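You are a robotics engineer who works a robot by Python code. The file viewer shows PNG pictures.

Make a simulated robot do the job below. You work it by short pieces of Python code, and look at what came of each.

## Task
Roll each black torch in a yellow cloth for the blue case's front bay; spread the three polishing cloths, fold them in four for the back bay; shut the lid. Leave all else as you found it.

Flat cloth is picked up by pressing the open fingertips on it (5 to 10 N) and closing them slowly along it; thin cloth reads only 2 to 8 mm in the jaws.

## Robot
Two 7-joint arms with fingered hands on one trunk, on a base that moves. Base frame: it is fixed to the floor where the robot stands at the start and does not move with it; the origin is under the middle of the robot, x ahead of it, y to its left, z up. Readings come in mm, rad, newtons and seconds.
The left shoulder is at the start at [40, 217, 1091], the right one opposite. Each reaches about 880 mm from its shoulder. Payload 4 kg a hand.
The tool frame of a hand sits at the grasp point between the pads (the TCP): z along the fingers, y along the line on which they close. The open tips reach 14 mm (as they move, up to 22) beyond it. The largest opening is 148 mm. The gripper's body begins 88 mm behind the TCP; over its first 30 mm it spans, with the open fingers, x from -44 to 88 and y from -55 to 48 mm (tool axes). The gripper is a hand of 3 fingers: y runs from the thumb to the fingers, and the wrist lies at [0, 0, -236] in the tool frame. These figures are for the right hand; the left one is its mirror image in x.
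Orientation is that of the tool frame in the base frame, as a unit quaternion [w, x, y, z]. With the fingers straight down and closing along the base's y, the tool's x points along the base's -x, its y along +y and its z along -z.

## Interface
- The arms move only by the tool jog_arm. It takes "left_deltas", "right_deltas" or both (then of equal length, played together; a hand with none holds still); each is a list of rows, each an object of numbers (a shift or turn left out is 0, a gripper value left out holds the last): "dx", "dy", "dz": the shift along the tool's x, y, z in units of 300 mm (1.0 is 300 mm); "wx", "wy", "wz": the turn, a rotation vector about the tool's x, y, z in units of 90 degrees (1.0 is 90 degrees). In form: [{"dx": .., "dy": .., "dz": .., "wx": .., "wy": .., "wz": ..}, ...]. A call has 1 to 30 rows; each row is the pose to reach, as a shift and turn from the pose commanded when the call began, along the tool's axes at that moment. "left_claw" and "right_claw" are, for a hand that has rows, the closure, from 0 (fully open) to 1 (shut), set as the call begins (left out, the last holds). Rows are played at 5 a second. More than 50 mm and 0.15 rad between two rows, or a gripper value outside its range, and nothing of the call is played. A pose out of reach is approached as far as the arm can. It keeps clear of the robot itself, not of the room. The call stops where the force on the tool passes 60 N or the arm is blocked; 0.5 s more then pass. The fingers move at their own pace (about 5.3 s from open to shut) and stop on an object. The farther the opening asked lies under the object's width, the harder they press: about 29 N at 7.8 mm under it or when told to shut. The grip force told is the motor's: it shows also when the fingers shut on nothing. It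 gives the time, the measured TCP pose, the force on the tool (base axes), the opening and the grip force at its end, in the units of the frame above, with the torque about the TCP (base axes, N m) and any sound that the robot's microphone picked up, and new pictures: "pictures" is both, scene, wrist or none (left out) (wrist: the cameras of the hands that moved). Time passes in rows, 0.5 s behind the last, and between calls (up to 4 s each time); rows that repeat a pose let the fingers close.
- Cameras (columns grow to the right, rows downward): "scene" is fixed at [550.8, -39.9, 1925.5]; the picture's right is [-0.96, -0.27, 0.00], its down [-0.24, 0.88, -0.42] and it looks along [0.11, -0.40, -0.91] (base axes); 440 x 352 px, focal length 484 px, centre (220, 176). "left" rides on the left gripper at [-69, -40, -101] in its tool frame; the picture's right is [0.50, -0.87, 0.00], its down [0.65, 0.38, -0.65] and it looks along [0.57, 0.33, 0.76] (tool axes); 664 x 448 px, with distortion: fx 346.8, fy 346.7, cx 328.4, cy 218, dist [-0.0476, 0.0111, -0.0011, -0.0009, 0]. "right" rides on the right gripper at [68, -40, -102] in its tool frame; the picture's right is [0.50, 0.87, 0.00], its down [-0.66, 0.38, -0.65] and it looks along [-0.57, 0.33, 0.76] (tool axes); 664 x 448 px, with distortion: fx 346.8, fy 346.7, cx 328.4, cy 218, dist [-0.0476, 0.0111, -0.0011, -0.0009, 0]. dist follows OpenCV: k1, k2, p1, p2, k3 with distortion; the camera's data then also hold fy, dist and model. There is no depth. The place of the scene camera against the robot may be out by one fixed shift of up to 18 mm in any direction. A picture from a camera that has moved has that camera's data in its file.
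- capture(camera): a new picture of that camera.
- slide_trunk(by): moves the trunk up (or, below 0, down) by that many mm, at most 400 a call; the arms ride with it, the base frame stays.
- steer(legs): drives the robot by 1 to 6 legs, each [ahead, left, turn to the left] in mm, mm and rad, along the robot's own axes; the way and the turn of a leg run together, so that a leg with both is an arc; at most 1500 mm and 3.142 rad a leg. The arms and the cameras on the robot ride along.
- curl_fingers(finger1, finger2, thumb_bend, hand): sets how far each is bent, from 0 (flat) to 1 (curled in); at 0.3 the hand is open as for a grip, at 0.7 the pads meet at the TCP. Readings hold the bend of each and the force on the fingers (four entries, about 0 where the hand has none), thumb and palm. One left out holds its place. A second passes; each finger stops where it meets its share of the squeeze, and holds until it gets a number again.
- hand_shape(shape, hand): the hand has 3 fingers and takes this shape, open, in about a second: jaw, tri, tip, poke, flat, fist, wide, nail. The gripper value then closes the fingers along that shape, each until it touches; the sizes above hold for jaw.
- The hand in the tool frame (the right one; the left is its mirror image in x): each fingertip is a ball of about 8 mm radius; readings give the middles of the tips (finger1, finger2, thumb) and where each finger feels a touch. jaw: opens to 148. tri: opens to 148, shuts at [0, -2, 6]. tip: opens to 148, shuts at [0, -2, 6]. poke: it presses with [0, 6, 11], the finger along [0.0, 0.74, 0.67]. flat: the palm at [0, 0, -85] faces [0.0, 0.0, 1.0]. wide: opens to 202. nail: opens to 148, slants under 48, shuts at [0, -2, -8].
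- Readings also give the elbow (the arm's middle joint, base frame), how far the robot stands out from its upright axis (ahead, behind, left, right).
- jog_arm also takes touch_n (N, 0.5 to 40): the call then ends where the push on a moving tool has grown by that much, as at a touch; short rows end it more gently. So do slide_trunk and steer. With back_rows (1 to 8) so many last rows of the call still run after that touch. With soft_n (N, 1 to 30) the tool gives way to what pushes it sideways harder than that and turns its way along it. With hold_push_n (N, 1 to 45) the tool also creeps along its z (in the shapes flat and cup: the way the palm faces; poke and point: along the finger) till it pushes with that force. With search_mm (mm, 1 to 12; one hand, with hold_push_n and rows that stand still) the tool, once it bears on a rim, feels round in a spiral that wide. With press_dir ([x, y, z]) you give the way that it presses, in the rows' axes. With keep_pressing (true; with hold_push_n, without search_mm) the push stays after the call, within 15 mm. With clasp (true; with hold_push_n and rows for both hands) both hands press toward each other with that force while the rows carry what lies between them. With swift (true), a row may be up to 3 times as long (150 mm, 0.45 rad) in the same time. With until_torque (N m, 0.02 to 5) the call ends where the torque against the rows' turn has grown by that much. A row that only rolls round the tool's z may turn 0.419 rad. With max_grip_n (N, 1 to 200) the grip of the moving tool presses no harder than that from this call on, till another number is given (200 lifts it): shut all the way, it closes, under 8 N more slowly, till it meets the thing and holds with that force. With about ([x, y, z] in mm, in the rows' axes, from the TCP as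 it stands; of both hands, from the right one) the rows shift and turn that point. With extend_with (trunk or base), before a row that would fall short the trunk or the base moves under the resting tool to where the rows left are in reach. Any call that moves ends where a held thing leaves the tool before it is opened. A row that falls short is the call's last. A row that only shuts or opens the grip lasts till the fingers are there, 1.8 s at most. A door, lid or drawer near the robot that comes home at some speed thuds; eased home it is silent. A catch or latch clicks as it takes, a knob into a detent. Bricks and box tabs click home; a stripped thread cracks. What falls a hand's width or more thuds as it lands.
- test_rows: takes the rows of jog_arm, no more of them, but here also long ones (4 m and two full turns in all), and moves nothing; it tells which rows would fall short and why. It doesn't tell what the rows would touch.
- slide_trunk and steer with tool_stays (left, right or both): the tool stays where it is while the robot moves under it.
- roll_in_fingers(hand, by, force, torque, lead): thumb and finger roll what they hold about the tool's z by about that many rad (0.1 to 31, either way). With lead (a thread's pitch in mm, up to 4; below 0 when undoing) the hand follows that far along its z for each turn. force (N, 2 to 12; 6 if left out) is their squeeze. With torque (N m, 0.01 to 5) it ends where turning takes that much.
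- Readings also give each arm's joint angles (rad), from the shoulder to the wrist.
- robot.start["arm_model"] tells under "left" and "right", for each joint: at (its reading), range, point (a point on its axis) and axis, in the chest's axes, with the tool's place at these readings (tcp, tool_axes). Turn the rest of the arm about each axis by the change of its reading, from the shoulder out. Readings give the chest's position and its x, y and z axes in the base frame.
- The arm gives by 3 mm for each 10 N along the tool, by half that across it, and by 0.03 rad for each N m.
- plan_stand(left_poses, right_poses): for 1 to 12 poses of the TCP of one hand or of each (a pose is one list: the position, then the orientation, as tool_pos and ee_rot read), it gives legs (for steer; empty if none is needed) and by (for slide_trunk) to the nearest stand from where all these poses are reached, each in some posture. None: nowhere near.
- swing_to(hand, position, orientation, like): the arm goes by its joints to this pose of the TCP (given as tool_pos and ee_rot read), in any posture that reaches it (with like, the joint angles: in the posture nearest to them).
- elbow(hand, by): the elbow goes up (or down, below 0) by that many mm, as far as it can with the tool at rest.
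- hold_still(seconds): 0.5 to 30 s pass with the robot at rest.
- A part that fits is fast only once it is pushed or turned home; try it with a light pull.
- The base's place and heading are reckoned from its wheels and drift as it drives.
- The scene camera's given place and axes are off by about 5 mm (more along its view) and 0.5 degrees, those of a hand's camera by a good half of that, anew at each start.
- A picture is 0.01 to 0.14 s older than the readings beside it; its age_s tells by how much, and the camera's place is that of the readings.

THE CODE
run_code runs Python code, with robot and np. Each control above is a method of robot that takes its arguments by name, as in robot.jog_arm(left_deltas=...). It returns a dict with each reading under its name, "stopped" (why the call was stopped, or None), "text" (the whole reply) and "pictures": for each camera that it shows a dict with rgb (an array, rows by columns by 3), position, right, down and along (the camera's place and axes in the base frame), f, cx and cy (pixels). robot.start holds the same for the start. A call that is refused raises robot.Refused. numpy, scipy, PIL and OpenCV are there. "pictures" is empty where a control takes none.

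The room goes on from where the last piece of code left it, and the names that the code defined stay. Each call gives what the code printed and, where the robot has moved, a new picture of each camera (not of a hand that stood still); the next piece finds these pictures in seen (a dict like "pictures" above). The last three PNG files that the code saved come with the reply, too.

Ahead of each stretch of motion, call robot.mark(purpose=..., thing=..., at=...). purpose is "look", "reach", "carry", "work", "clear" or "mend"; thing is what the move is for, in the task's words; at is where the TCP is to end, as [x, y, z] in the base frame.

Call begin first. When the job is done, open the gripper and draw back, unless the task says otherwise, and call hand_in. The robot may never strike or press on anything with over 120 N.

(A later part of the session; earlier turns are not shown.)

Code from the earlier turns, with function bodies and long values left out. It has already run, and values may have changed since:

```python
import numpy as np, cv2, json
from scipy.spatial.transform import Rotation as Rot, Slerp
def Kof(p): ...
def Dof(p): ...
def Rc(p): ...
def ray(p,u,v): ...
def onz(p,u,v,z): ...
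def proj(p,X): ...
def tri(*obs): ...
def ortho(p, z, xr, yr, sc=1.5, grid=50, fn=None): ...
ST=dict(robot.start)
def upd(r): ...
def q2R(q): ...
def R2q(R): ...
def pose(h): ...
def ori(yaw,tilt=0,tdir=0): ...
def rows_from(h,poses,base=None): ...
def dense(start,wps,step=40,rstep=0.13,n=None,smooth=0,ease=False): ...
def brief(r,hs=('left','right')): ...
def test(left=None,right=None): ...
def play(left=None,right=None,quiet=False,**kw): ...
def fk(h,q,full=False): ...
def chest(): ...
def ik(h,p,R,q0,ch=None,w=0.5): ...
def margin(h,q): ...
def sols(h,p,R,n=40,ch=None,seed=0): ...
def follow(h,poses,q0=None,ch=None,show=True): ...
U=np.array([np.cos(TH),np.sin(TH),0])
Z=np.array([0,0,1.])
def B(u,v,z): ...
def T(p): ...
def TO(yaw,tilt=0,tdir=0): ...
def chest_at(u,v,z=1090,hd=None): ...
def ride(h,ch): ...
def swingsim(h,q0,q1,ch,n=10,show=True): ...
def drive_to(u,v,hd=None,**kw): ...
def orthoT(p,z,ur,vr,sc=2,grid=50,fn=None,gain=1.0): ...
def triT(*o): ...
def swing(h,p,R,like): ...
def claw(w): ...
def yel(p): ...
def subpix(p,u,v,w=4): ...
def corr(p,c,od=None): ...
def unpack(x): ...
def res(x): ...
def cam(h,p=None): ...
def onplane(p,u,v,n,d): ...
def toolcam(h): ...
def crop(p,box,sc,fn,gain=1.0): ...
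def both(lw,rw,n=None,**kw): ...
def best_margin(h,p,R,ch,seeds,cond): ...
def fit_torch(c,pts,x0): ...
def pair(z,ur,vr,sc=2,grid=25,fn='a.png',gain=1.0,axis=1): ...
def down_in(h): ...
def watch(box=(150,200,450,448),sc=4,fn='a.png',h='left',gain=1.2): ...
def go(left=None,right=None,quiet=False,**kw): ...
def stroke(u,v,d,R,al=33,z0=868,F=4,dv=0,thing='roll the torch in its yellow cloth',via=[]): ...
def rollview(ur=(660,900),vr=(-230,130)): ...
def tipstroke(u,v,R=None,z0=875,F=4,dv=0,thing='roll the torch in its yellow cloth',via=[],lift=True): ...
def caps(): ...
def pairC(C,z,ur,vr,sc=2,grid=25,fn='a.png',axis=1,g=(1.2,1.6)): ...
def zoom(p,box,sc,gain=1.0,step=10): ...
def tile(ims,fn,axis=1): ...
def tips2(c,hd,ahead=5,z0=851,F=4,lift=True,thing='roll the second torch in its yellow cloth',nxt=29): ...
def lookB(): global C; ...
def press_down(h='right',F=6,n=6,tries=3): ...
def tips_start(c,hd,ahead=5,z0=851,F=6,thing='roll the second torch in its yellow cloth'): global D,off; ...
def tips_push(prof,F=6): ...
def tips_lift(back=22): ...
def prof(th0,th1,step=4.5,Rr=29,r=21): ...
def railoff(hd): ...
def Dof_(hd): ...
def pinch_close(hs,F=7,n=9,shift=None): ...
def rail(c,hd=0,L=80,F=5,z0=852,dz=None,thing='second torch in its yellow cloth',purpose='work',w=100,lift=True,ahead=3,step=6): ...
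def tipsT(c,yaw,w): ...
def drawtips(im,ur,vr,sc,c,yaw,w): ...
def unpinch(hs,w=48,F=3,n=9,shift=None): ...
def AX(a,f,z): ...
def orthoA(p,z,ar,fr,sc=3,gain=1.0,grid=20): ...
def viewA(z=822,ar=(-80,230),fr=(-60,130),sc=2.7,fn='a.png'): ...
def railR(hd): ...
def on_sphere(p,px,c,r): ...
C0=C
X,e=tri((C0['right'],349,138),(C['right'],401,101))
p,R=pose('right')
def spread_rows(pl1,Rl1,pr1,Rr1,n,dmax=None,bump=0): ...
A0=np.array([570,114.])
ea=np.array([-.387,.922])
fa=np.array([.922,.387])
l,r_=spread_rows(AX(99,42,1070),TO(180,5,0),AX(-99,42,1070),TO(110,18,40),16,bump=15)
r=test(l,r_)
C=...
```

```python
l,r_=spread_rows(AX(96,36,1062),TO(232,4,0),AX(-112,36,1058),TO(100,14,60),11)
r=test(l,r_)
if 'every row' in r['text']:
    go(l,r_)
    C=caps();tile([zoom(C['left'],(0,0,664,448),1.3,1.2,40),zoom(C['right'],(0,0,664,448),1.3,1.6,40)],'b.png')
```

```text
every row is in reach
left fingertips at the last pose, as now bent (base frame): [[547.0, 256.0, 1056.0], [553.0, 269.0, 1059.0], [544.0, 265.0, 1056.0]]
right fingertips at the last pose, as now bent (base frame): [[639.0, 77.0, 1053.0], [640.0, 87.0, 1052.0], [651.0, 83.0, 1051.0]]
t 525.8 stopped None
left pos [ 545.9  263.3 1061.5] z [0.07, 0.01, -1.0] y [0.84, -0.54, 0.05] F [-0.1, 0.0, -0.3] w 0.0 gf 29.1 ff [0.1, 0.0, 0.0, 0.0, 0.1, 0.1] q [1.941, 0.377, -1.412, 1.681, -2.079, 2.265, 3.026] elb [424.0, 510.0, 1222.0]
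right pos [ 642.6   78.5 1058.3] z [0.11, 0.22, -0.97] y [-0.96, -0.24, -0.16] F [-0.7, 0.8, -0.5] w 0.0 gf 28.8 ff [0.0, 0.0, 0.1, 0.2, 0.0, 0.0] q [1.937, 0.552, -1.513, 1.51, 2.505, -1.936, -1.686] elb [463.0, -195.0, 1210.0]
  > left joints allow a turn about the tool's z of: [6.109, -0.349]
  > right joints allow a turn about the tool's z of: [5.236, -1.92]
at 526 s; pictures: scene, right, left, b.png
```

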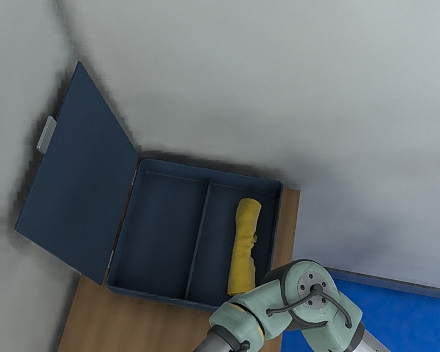

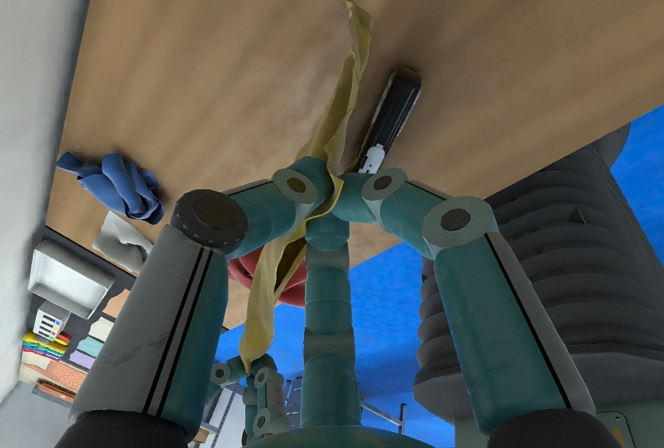

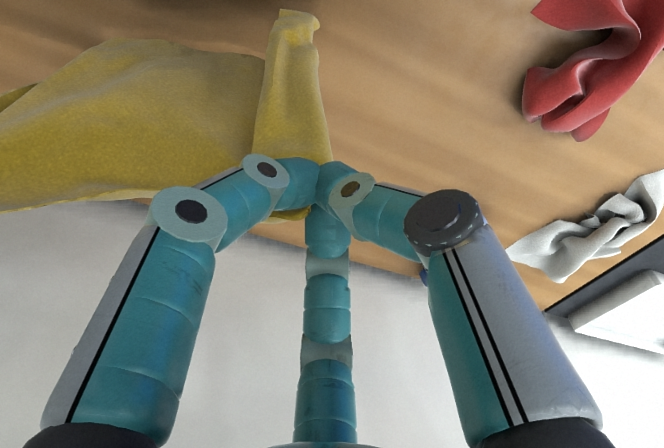

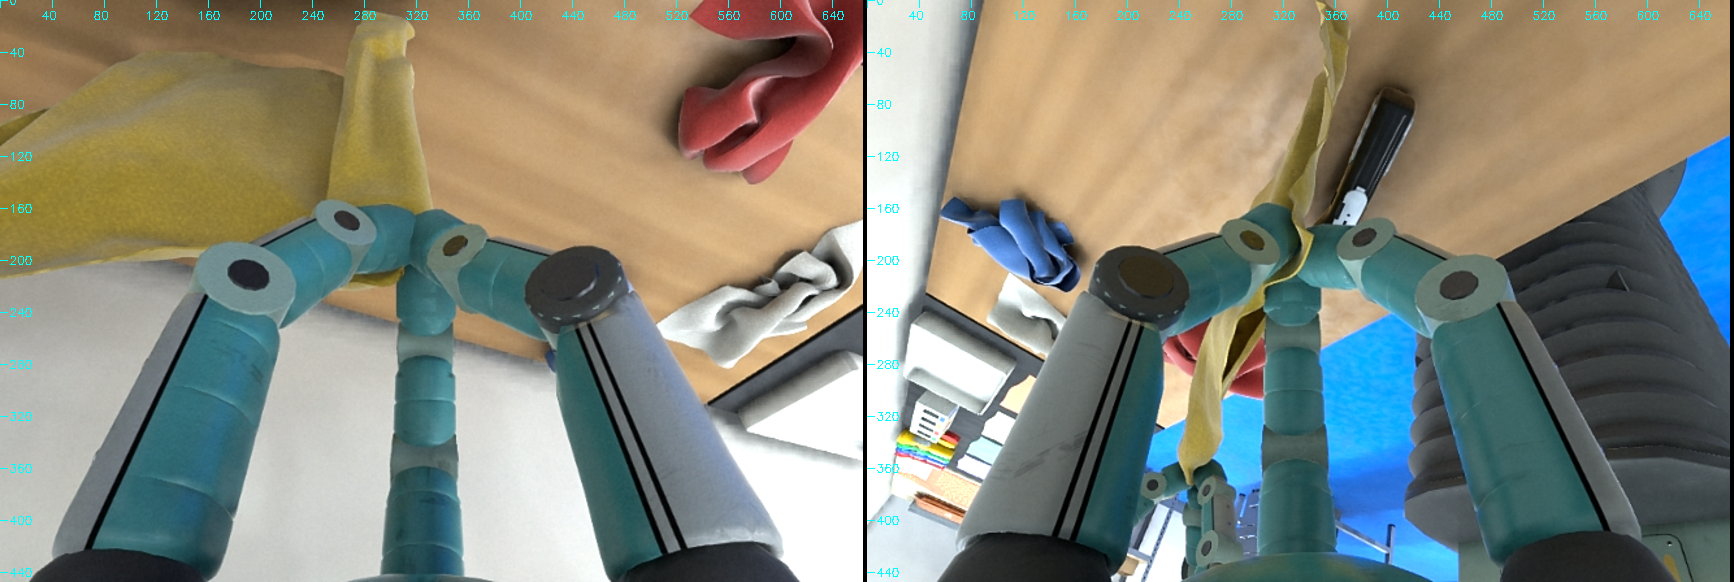

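```python
def toA(X): x=T(X);return np.round([(x[:2]-A0)@ea,(x[:2]-A0)@fa,x[2]],1)
def onf(p,px,f):
    o,d=ray(p,*px);n=B(*fa,0);return o+d*((AX(0,f,0)-o)@n)/(d@n)
for px in ((110,42),(180,41),(260,56),(300,10),(50,75)):
    print(px,[toA(onf(C['left'],px,f)).tolist() for f in (26,36,46)])
print(toA(C['left']['position']),toA(C['right']['position']))
print('tail',toA(onz(C['right'],405,78,818)))
```

```text
(110, 42) [[-50.6, 26.0, 915.8], [-70.8, 36.0, 883.5], [-91.0, 46.0, 851.2]]
(180, 41) [[-2.6, 26.0, 916.5], [-16.3, 36.0, 884.4], [-30.0, 46.0, 852.2]]
(260, 56) [[55.2, 26.0, 945.5], [49.2, 36.0, 917.2], [43.2, 46.0, 888.9]]
(300, 10) [[71.1, 26.0, 843.6], [67.2, 36.0, 801.6], [63.4, 46.0, 759.7]]
(50, 75) [[-59.4, 26.0, 969.3], [-80.8, 36.0, 944.3], [-102.1, 46.0, 919.2]]
[  99.7  -48.5 1156.1] [-203.5   41.2 1152.3]
tail [-70.9   2.6 818. ]
at 526 s; pictures: none, as the robot has not moved
```

```python
def inv_(th,s=197): t=np.radians(th);return (16-s*np.sin(t),836+s*np.cos(t))
ths=[0,12,24,36,48,58]
lw=[(AX(95,*inv_(t)),TO(232-t*0.85,4,0)) for t in ths]
rw=[(AX(-112,*inv_(t)),TO(100,14,60)) for t in ths]
lw[0]=(AX(95,26,1036),lw[0][1]);rw[0]=(AX(-112,26,1036),rw[0][1])
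l,r_=both(lw,rw,step=14,smooth=1)
r=test(l,r_);print(len(l))
if 'every row' in r['text']:
    robot.mark(purpose='work',thing='lay the second yellow cloth over its torch',at=r_[-1][0].tolist())
    go(l,r_)
    C=caps();tile([zoom(C['left'],(0,0,664,448),1.3,1.2,40),zoom(C['right'],(0,0,664,448),1.3,1.6,40)],'b.png')
```

```text
every row is in reach
left fingertips at the last pose, as now bent (base frame): [[375.0, 171.0, 935.0], [389.0, 175.0, 938.0], [380.0, 179.0, 935.0]]
right fingertips at the last pose, as now bent (base frame): [[472.0, -8.0, 935.0], [473.0, 1.0, 935.0], [485.0, -3.0, 934.0]]
17
t 531.8 stopped None
left pos [380.  175.7 940.4] z [0.07, 0.0, -1.0] y [0.13, -0.99, 0.01] F [0.2, 0.0, -0.3] w 0.0 gf 29.2 ff [0.0, 0.0, 0.0, 0.0, 0.0, 0.1] q [1.611, 0.124, -1.264, 2.283, -2.229, 2.286, 2.957] elb [472.0, 424.0, 1113.0]
right pos [475.6  -7.2 939.9] z [0.1, 0.22, -0.97] y [-0.96, -0.24, -0.15] F [0.0, 0.3, 0.2] w 0.0 gf 28.7 ff [0.0, 0.1, 0.1, 0.0, 0.0, 0.1] q [1.785, 1.007, -1.51, 2.353, 2.274, -1.712, -1.433] elb [385.0, -329.0, 1139.0]
  > left joints allow a turn about the tool's z of: [6.109, -0.349]
  > right joints allow a turn about the tool's z of: [4.887, -2.269]
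at 532 s; pictures: scene, right, left, b.png
```

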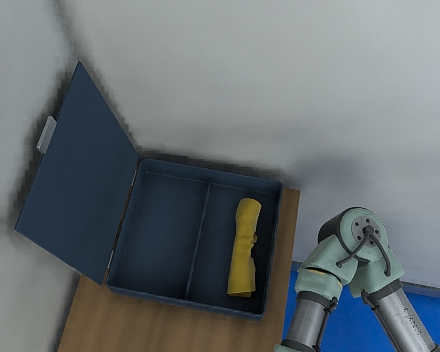

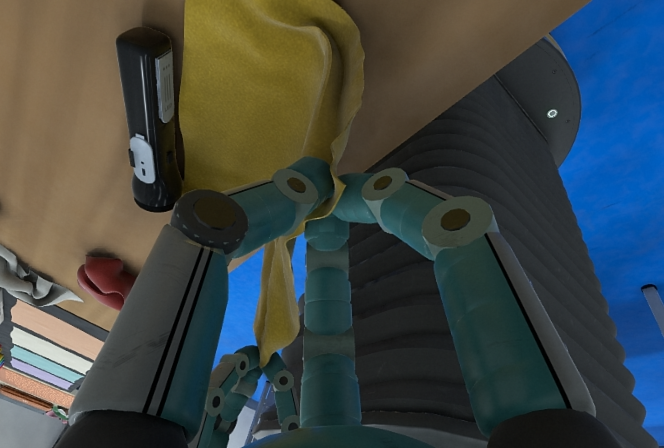

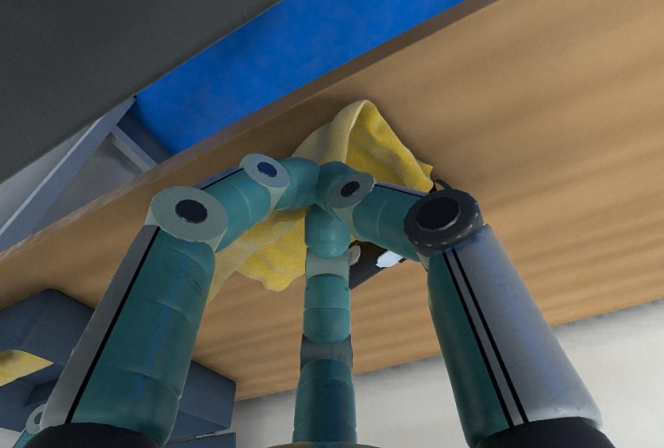

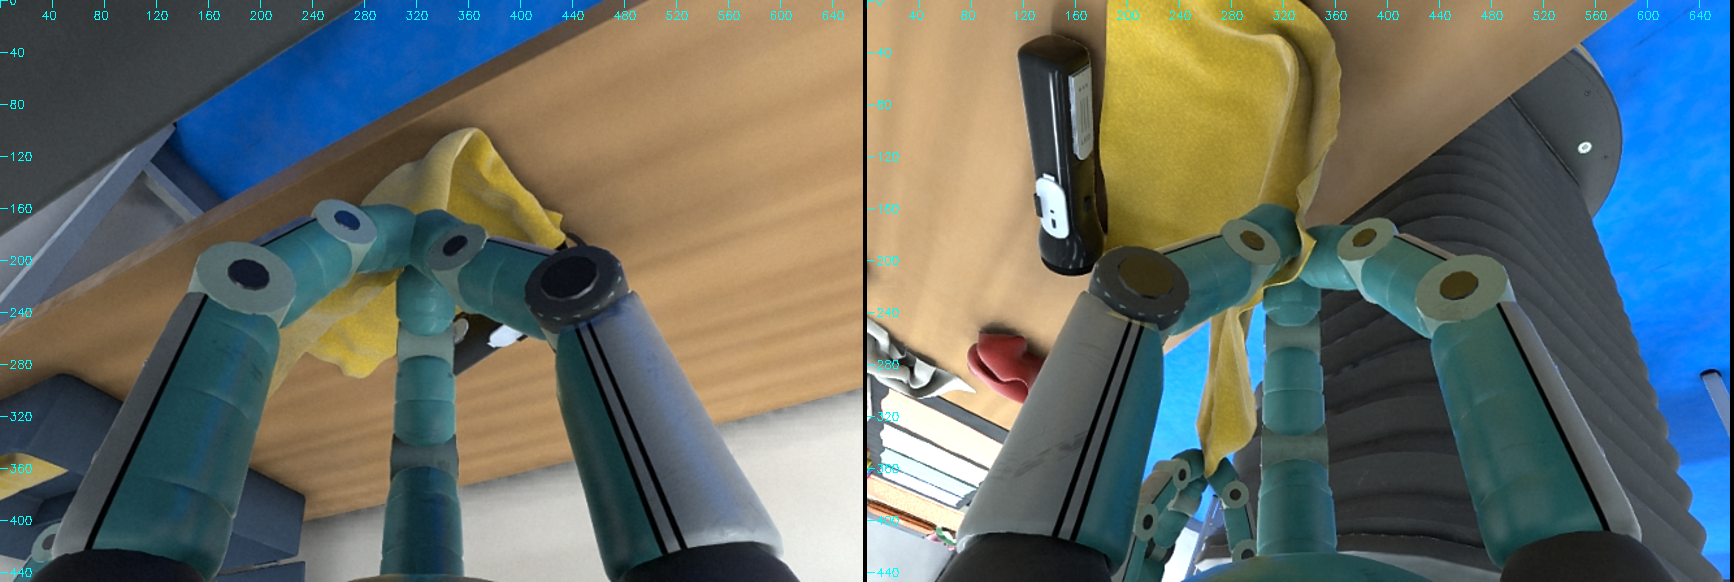

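```python
C=caps()
tile([np.clip(C['left']['rgb']*1.2,0,255).astype(np.uint8),np.clip(C['right']['rgb']*1.6,0,255).astype(np.uint8)],'a.png')
viewA(802,(-200,200),(-260,140),1.7,'b.png')
for h in('left','right'): print(toA(pose(h)[0]),np.round(ST[h+'_joint angles'],2),ST[h+'_gripper_width'],toA(C[h]['position']))
```

```text
[  94.8 -151.5  940.4] [ 1.6  0.1 -1.3  2.3 -2.2  2.3  3. ] 0.0 [ 158.5 -206.6 1035.8]
[-111.5 -151.7  939.9] [ 1.8  1.  -1.5  2.4  2.3 -1.7 -1.4] 0.0 [-203.3 -145.7 1032.9]
at 532 s; pictures: a.png, b.png
```

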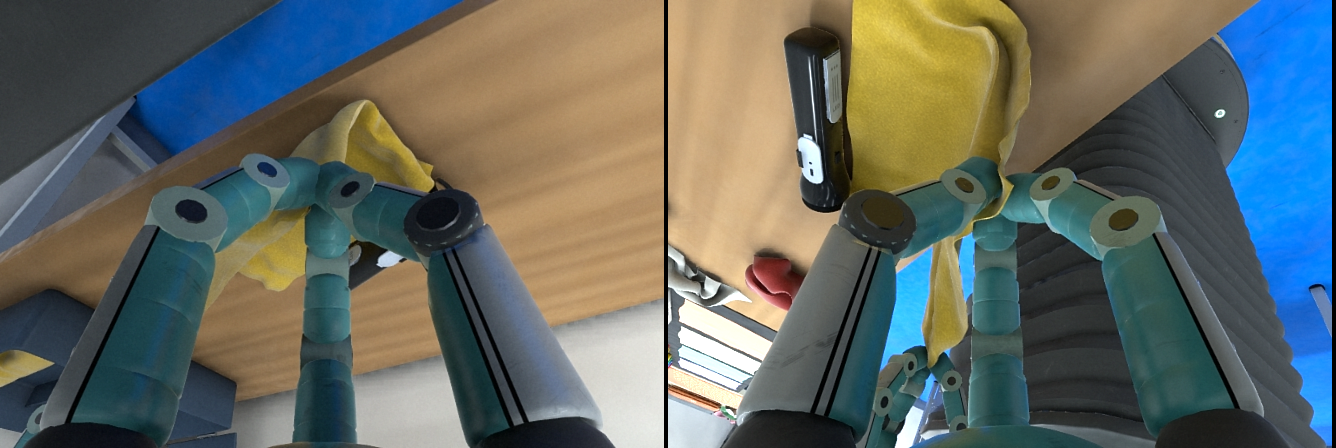

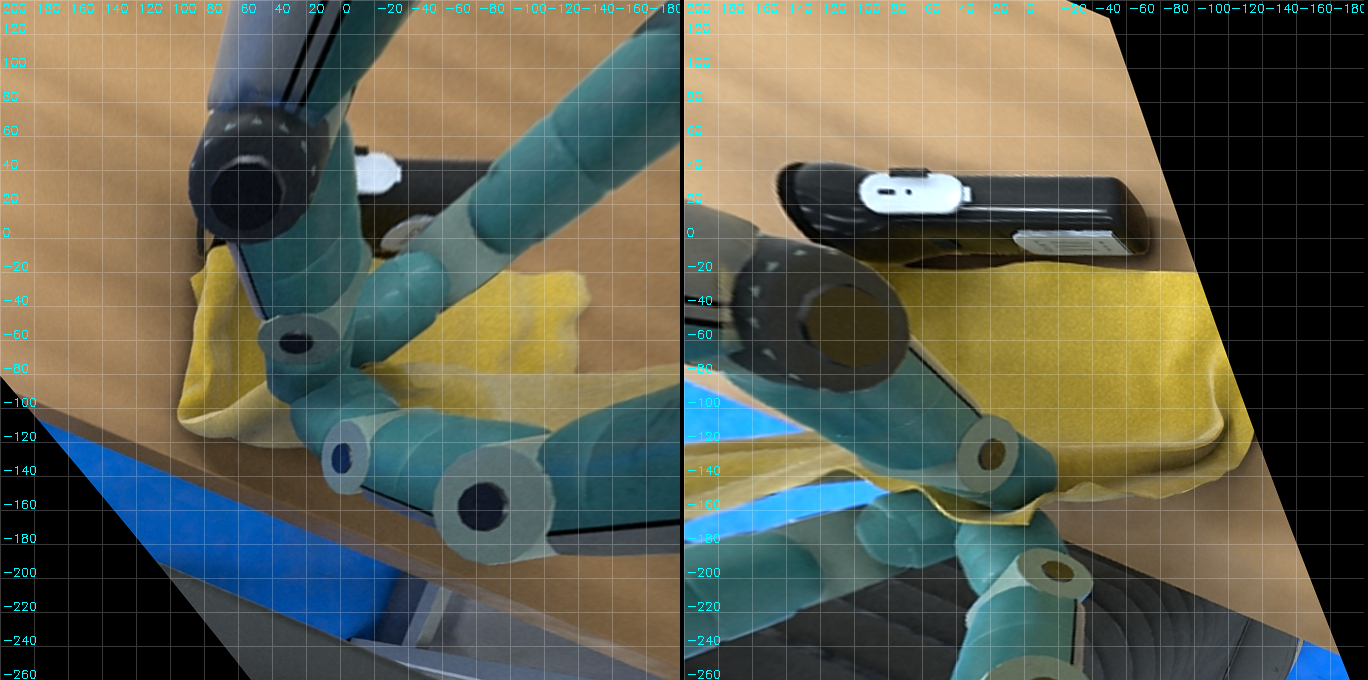

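```python
Rl=pose('left')[1];Rr=pose('right')[1]
def LR(path,al=95,ar=-112):
    return [(AX(al,f,z),Rl) for f,z in path],[(AX(ar,f,z),Rr) for f,z in path]
lw,rw=LR([(-110,1010),(-60,1075),(0,1088),(55,1082),(58,1060)])
l,r=both(lw,rw,step=17,smooth=2)
print(len(l))
t=test(l,r)
```

```text
18
every row is in reach
left fingertips at the last pose, as now bent (base frame): [[560.0, 268.0, 1055.0], [574.0, 272.0, 1058.0], [565.0, 277.0, 1055.0]]
right fingertips at the last pose, as now bent (base frame): [[658.0, 88.0, 1056.0], [659.0, 97.0, 1056.0], [671.0, 93.0, 1054.0]]
at 532 s; pictures: scene
```

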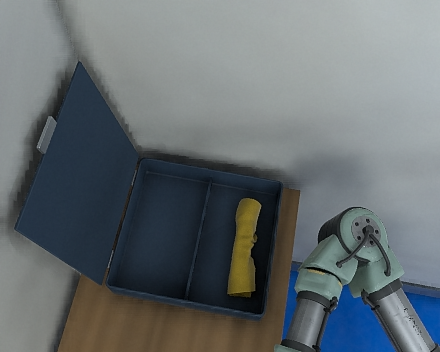

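```python
robot.mark(purpose='carry',thing='yellow cloth over the second torch',at=r[-1][0].tolist())
go(l,r)
C=caps()
tile([np.clip(C['left']['rgb']*1.2,0,255).astype(np.uint8),np.clip(C['right']['rgb']*1.6,0,255).astype(np.uint8)],'a.png')
```

```text
t 536.6 stopped None
left pos [ 565.2  273.8 1060.9] z [0.07, 0.0, -1.0] y [0.13, -0.99, 0.0] F [-0.6, 0.4, 0.3] w 0.0 gf 29.2 ff [0.1, 0.0, 0.0, 0.1, 0.1, 0.1] q [1.941, 0.386, -1.436, 1.618, -2.089, 2.251, 2.089] elb [423.0, 513.0, 1221.0]
right pos [ 661.8   90.  1061.1] z [0.1, 0.22, -0.97] y [-0.96, -0.24, -0.15] F [-0.2, 0.3, -0.4] w 0.0 gf 29.1 ff [0.1, 0.0, 0.1, 0.0, 0.1, 0.1] q [1.92, 0.496, -1.496, 1.396, 2.505, -1.963, -1.716] elb [472.0, -175.0, 1207.0]
  > left joints allow a turn about the tool's z of: [5.061, -1.222]
  > right joints allow a turn about the tool's z of: [5.236, -1.92]
at 537 s; pictures: scene, right, left, a.png
```

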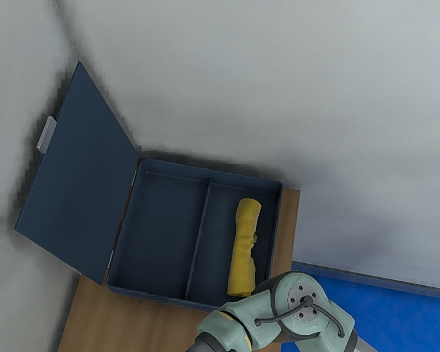

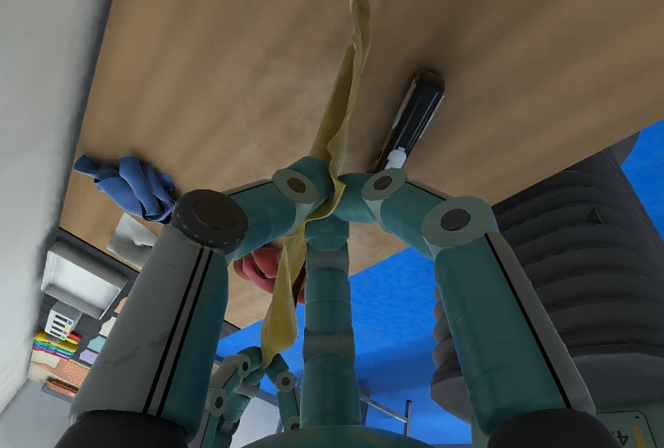

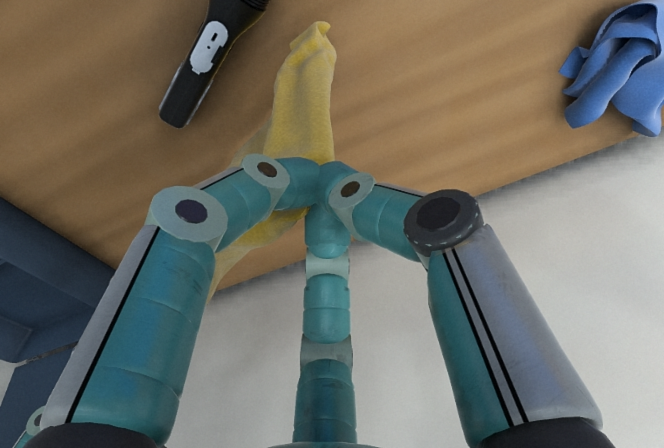

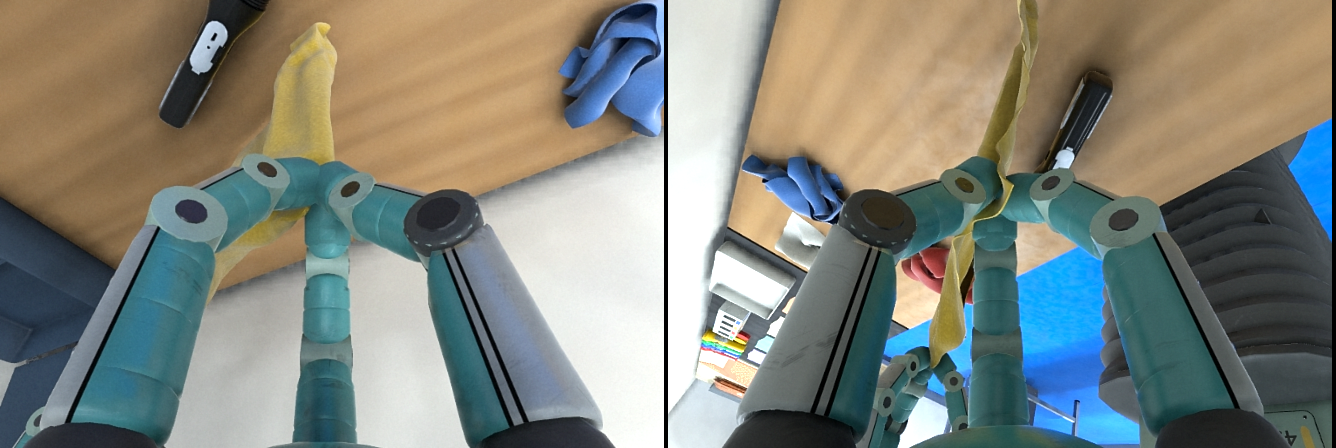

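```python
for f in (45,58,70):
    print(f,[toA(onf(C['left'],px,f)).tolist() for px in [(322,22),(292,45),(275,80),(335,55)]])
print(toA(C['left']['position']),toA(C['right']['position']))
tile([zoom(C['left'],(200,0,400,300),2.5,1.2,20),zoom(C['right'],(230,0,460,380),2,1.6,20)],'a.png')
```

```text
45 [[116.6, 45.0, 929.6], [83.9, 45.0, 891.7], [65.8, 45.0, 919.3], [123.0, 45.0, 998.1]]
58 [[103.4, 58.0, 860.4], [60.7, 58.0, 810.8], [37.1, 58.0, 846.8], [111.7, 58.0, 949.8]]
70 [[91.3, 70.0, 796.4], [39.3, 70.0, 736.2], [10.5, 70.0, 780.0], [101.3, 70.0, 905.2]]
[ 159.7    2.6 1155.7] [-203.1   63.  1153.9]
at 537 s; pictures: a.png
```

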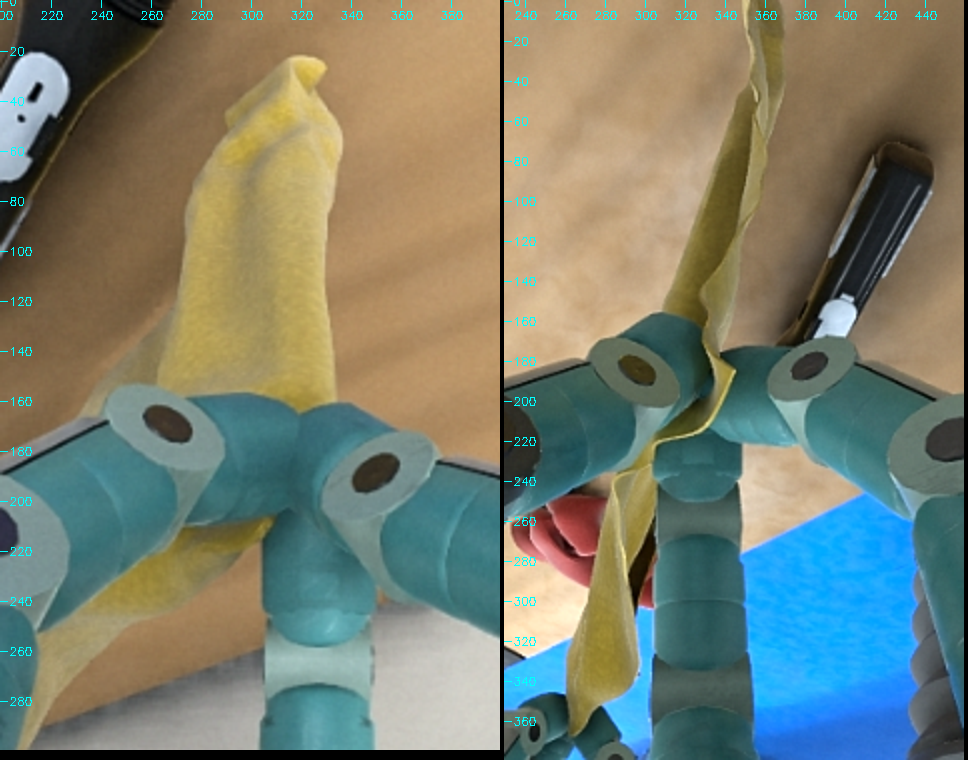

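```python
lw,rw=LR([(56,1030),(24,998),(0,978),(-25,938),(-50,902)],107,-100)
l,r=both(lw,rw,step=9,smooth=2)
if 'every row' in test(l,r)['text']:
    robot.mark(purpose='work',thing='yellow cloth over the second torch',at=r[-1][0].tolist())
    go(l,r)
    C=caps()
    tile([np.clip(C['left']['rgb']*1.2,0,255).astype(np.uint8),np.clip(C['right']['rgb']*1.6,0,255).astype(np.uint8)],'a.png')
    viewA(802,(-170,170),(-120,140),2,'b.png')
```

```text
every row is in reach
left fingertips at the last pose, as now bent (base frame): [[459.0, 228.0, 896.0], [473.0, 231.0, 899.0], [464.0, 236.0, 896.0]]
right fingertips at the last pose, as now bent (base frame): [[557.0, 48.0, 897.0], [558.0, 57.0, 897.0], [569.0, 53.0, 895.0]]
t 542.5 stopped None
left pos [464.1 232.6 902.6] z [0.06, 0.0, -1.0] y [0.13, -0.99, 0.0] F [0.4, 0.1, 0.5] w 0.0 gf 28.6 ff [0.1, 0.0, 0.0, 0.1, 0.0, 0.1] q [1.569, 0.363, -1.388, 2.147, -2.292, 2.157, 2.642] elb [451.0, 508.0, 1095.0]
right pos [560.8  48.7 901.9] z [0.09, 0.22, -0.97] y [-0.96, -0.24, -0.14] F [0.1, 0.7, -0.1] w 0.0 gf 29.0 ff [0.0, 0.0, 0.0, 0.1, 0.0, 0.0] q [1.653, 0.782, -1.532, 2.042, 2.126, -1.665, -1.552] elb [444.0, -267.0, 1114.0]
  > left joints allow a turn about the tool's z of: [5.934, -0.698]
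  > right joints allow a turn about the tool's z of: [5.061, -2.094]
at 543 s; pictures: scene, right, left, a.png, b.png
```

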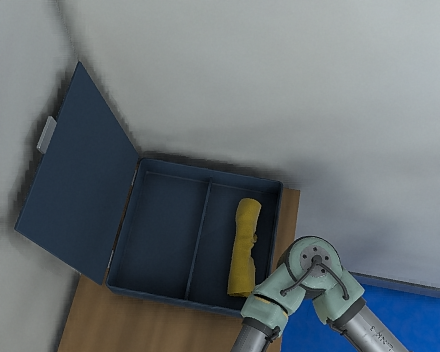

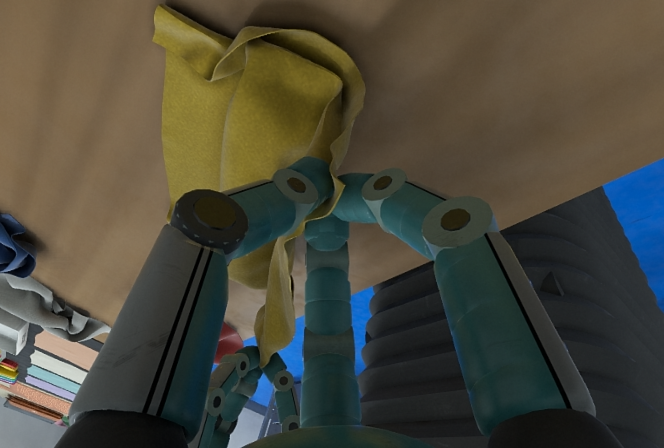

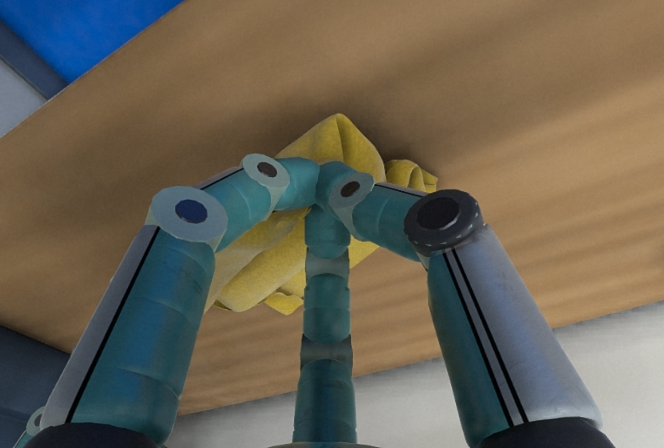

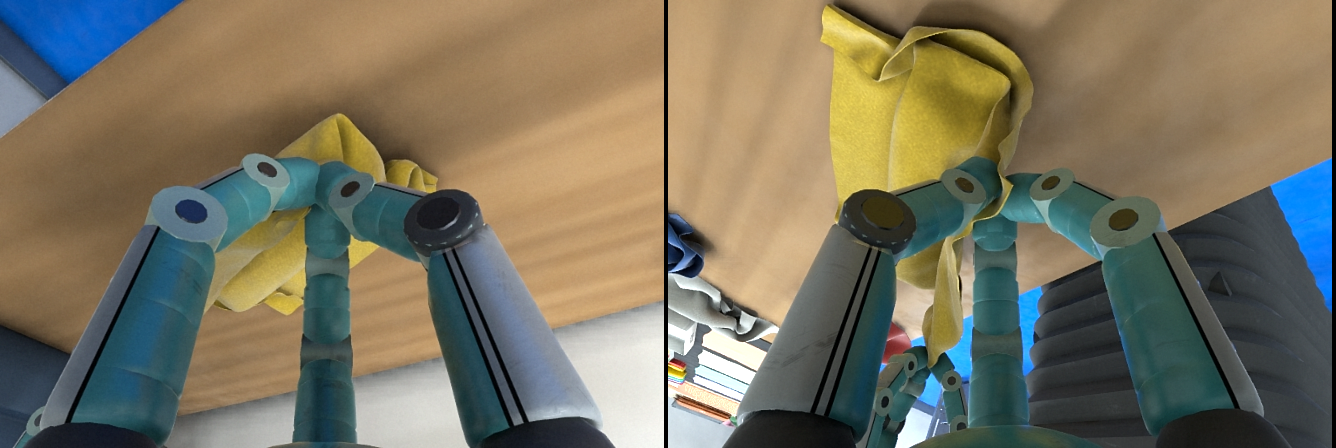

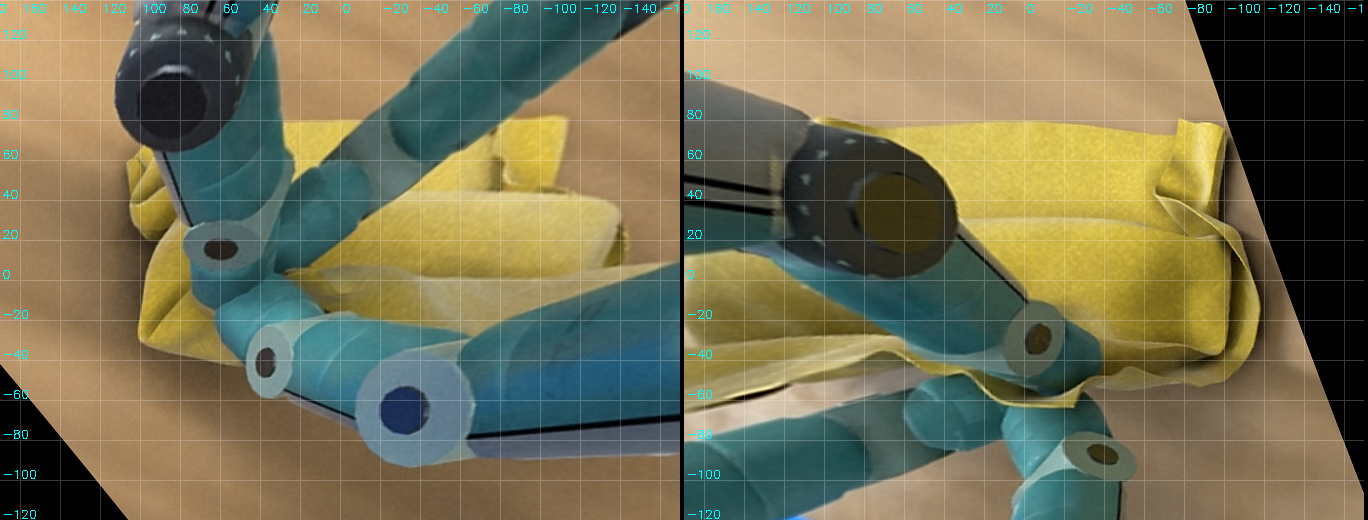

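```python
path=[(-95,858),(-130,832),(-172,828)]
Rl2=Rot.from_euler('z',np.radians(-16))*Rl
sl=Slerp([0,1],Rot.concatenate([Rl,Rl2]))
lw=[(AX(107,f,z),sl(t)) for (f,z),t in zip(path,(.2,.5,1))];rw=[(AX(-100,f,z),Rr) for f,z in path]
l,r=both(lw,rw,step=9,smooth=2)
q=follow('left',l,show=False);print(np.round(q,2),T(l[-1][0]),T(r[-1][0]))
if 'every row' in test(l,r)['text']:
    robot.mark(purpose='work',thing='yellow cloth over the second torch',at=r[-1][0].tolist())
    go(l,r)
    C=caps()
    tile([np.clip(C['left']['rgb']*1.2,0,255).astype(np.uint8),np.clip(C['right']['rgb']*1.6,0,255).astype(np.uint8)],'a.png')
    viewA(802,(-170,170),(-200,140),2,'b.png')
```

```text
[ 1.4  0.1 -1.5  2.4 -2.5  2.1  2.8] [370.  146.1 828. ] [450.1 -44.8 828. ]
every row is in reach
left fingertips at the last pose, as now bent (base frame): [[350.0, 173.0, 821.0], [364.0, 173.0, 824.0], [357.0, 180.0, 822.0]]
right fingertips at the last pose, as now bent (base frame): [[449.0, -8.0, 823.0], [450.0, 1.0, 823.0], [461.0, -3.0, 821.0]]
t 546.7 stopped None
left pos [356.7 177.  827.6] z [0.07, -0.02, -1.0] y [-0.15, -0.99, 0.01] F [0.0, -0.1, -0.8] w 0.0 gf 29.1 ff [0.0, 0.0, 0.1, 0.0, 0.0, 0.0] q [1.408, 0.136, -1.534, 2.402, -2.478, 2.136, 2.841] elb [467.0, 427.0, 1032.0]
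right pos [452.1  -6.7 827.9] z [0.1, 0.22, -0.97] y [-0.96, -0.24, -0.15] F [-0.3, 0.0, -0.6] w 0.0 gf 28.9 ff [0.1, 0.0, 0.0, 0.1, 0.0, 0.1] q [1.47, 1.028, -1.583, 2.473, 1.833, -1.585, -1.393] elb [384.0, -333.0, 1068.0]
  > left joints allow a turn about the tool's z of: [6.283, -0.524]
  > right joints allow a turn about the tool's z of: [4.363, -1.571]
at 547 s; pictures: scene, right, left, a.png, b.png
```

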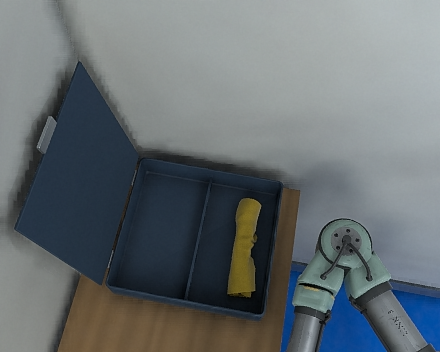

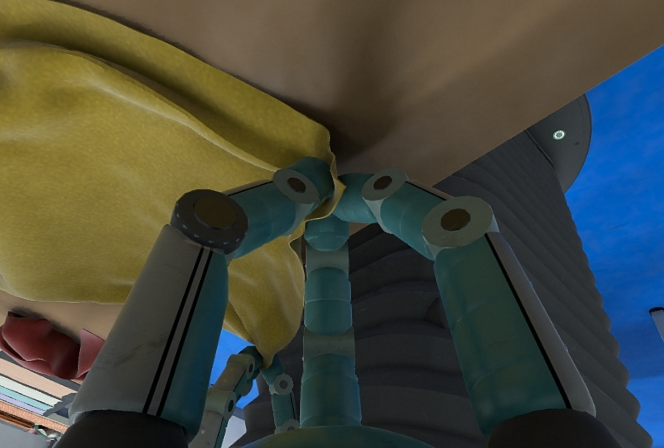

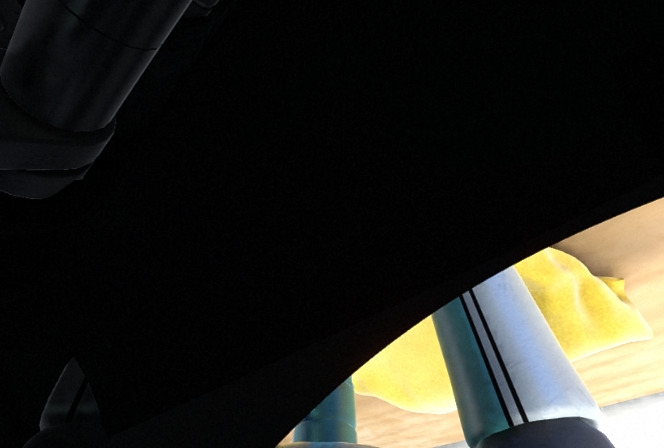

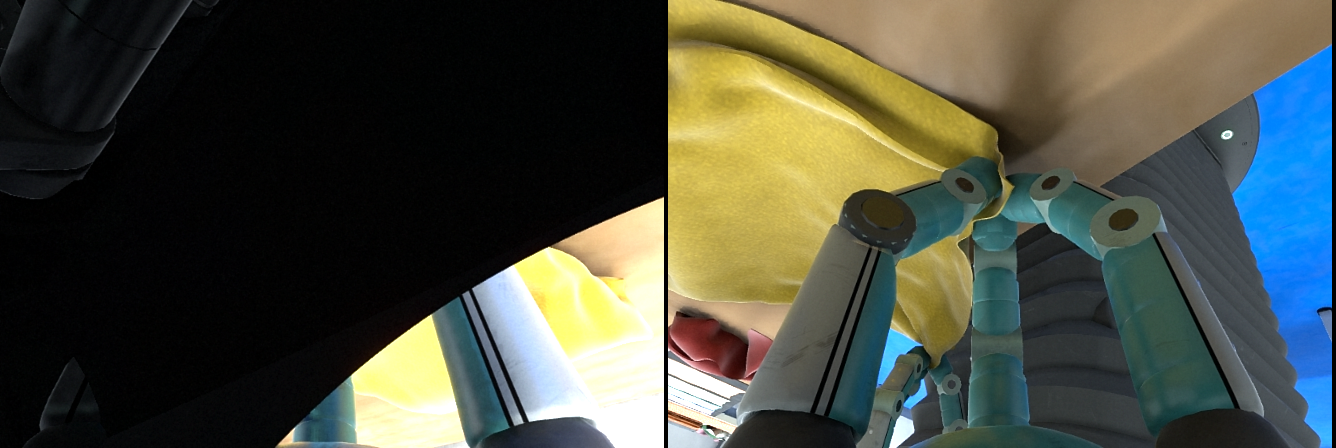

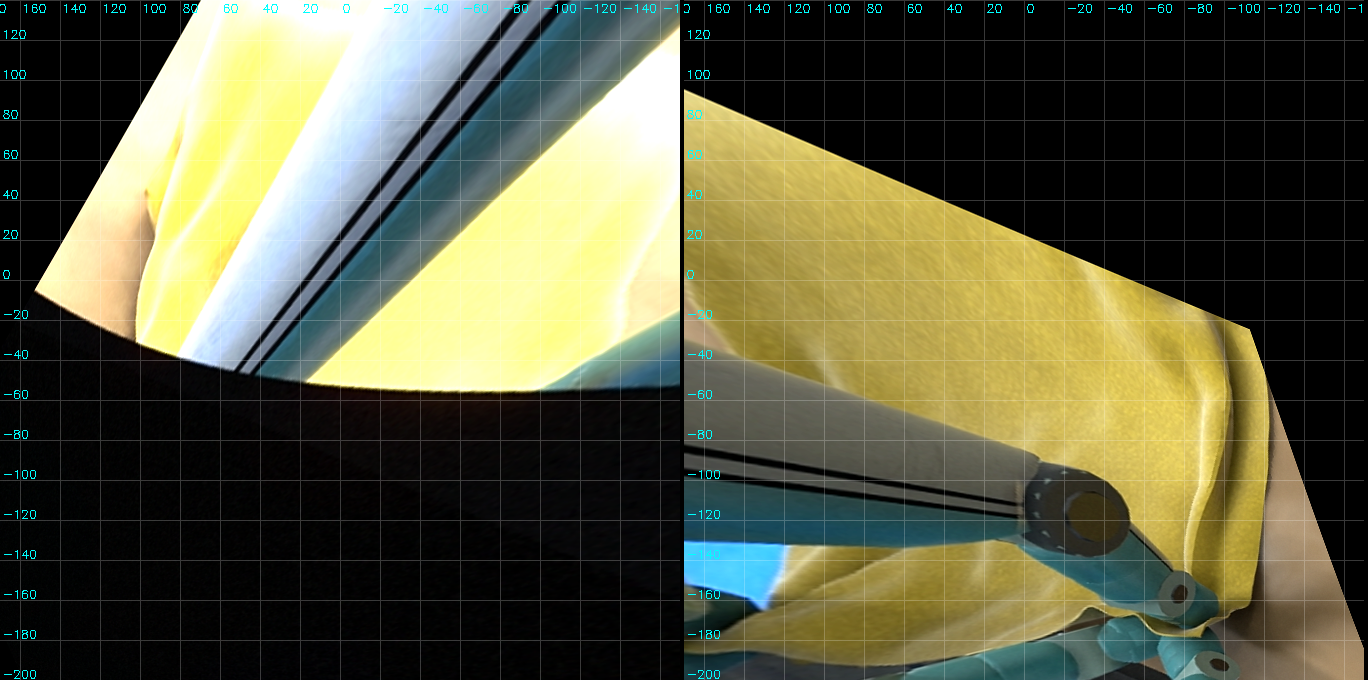

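```python
print(T(C['left']['position']))
hd=22.8
Rg=TO(90+hd,15,hd)
pl,Rl_=pose('left');pr,Rr_=pose('right')
robot.mark(purpose='clear',thing='yellow cloth over the second torch',at=(pr+Z*60).tolist())
go([pose('left')]*6,[pose('right')]*6,left_claw=claw(70),right_claw=claw(106),quiet=True)
print(ST['left_gripper_width'],ST['right_gripper_width'])
lw=[(pl+Z*35+U*5,Rl_),(B(420,230,930),TO(150,5,0)),(B(500,300,985),TO(115,10,-60))]
rw=[(pr+Z*40,Rr_),(AX(-50,-90,915),TO(106,14,40)),(AX(8,-25,925),Rg)]
l,r=both(lw,rw,step=22,smooth=2)
if 'every row' in test(l,r)['text']:
    robot.mark(purpose='reach',thing='second torch under its yellow cloth',at=r[-1][0].tolist())
    go(l,r)
    C=caps()
    tile([np.clip(C['left']['rgb']*1.2,0,255).astype(np.uint8),np.clip(C['right']['rgb']*1.6,0,255).astype(np.uint8)],'a.png')
    viewA(802,(-170,170),(-220,120),2,'b.png')
```

```text
[308.3 203.1 922.5]
68.6 107.4
every row is in reach
left fingertips at the last pose, as now bent (base frame): [[437.0, 362.0, 972.0], [472.0, 299.0, 985.0], [510.0, 363.0, 979.0]]
right fingertips at the last pose, as now bent (base frame): [[533.0, 97.0, 910.0], [483.0, 191.0, 911.0], [586.0, 185.0, 935.0]]
t 552.6 stopped None
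left pos [472.9 343.1 984. ] z [0.1, -0.14, -0.99] y [-0.87, -0.5, -0.01] F [-0.1, -0.1, -0.1] w 68.6 gf 0.1 ff [0.0, 0.0, 0.0, 0.0, 0.0, 0.0] q [1.785, 0.782, -1.372, 2.178, -1.948, 1.957, 1.23] elb [360.0, 635.0, 1156.0]
right pos [532.3 158.  925.1] z [0.23, 0.12, -0.96] y [-0.86, -0.44, -0.26] F [0.0, 0.2, -0.3] w 107.1 gf 0.2 ff [0.0, 0.0, 0.0, 0.0, 0.1, 0.1] q [1.773, 0.429, -1.588, 2.098, 2.044, -1.752, -1.309] elb [493.0, -151.0, 1159.0]
  > left joints allow a turn about the tool's z of: [4.189, -2.269]
  > right joints allow a turn about the tool's z of: [5.061, -2.269]
at 553 s; pictures: scene, right, left, a.png, b.png
```

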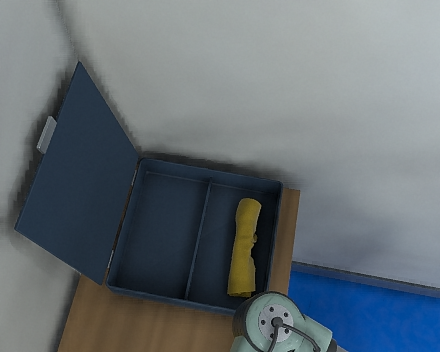

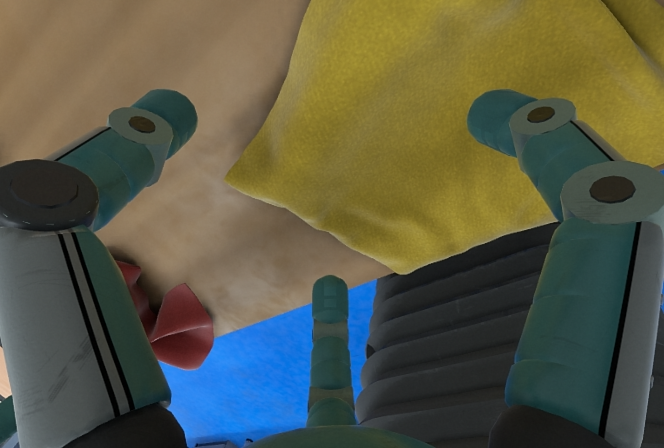

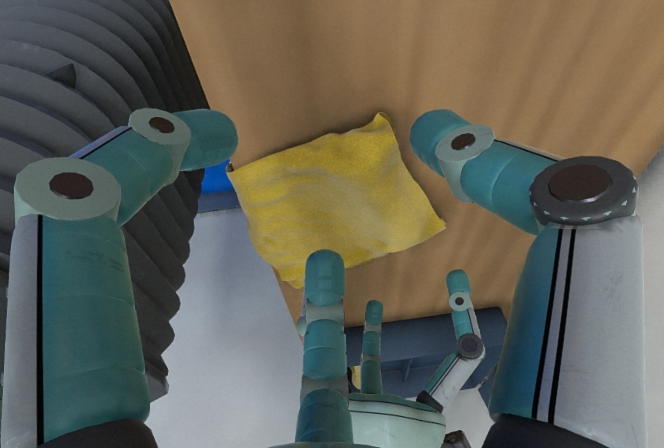

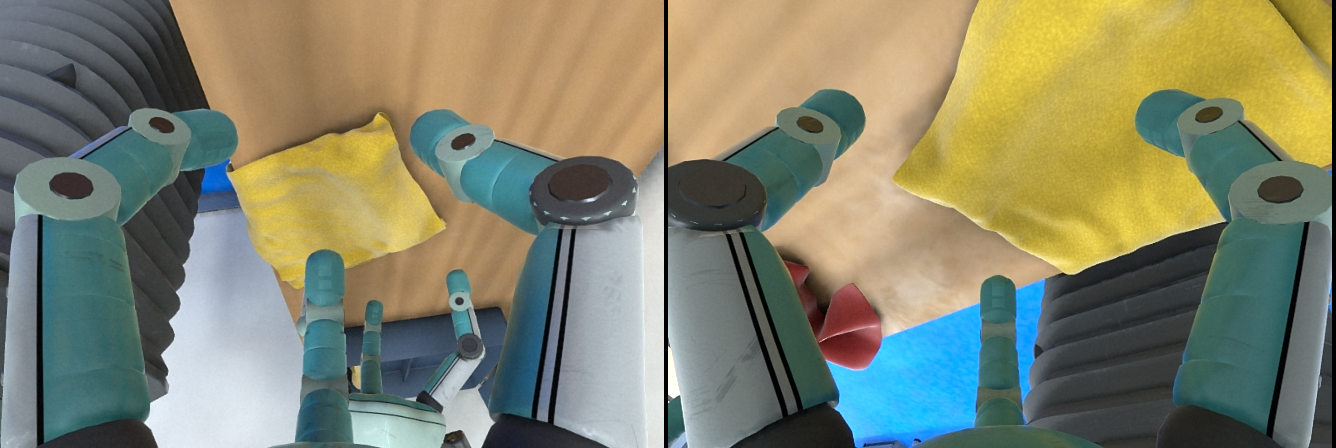

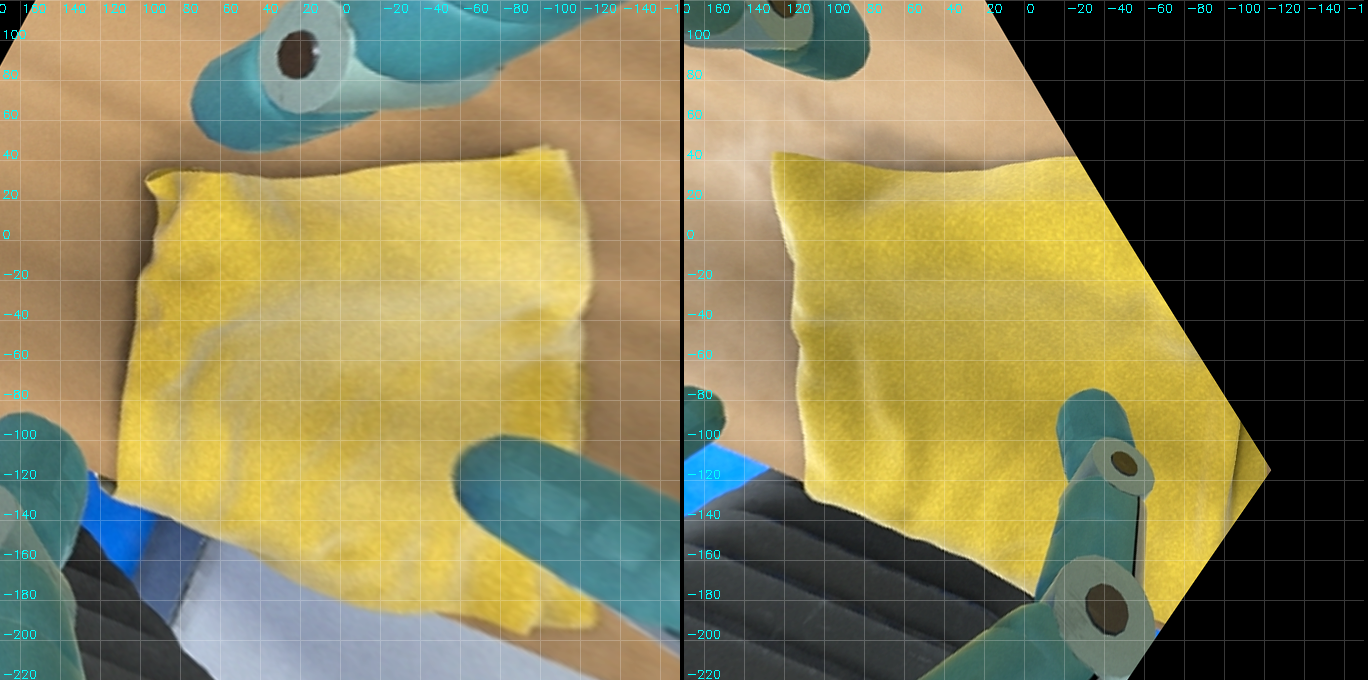

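```python
print({k:v for k,v in ST.items() if k.startswith('right') and ('bend' in k or 'tip' in k)})
Rg=TO(90+hd,4,hd)
rows=dense(pose('right'),[(AX(6,-17,860),Rg),(AX(6,-16,822),Rg)],step=14,smooth=1)
robot.mark(purpose='reach',thing='second torch under its yellow cloth',at=rows[-1][0].tolist())
go(right=rows,quiet=True)
print(toA(pose('right')[0]),ST['right_ft_force'],ST['right_finger forces'])
C=caps()
tile([zoom(C['left'],(200,80,480,320),2.4,1.2,20),np.clip(C['right']['rgb']*1.6,0,255).astype(np.uint8)],'a.png')
```

```text
{'right_bend': [0.41, 0.41, 0.41], 'right_fingertips': [[52.9, 30.5, 6.2], [-52.8, 31.2, 6.7], [-0.4, -61.7, 5.7]]}
[  6.8 -15.8 821.2] [0.0, 0.2, 0.0] [0.1, 0.0, 0.0, 0.1, 0.1, 0.0]
at 555 s; pictures: scene, right, a.png
```

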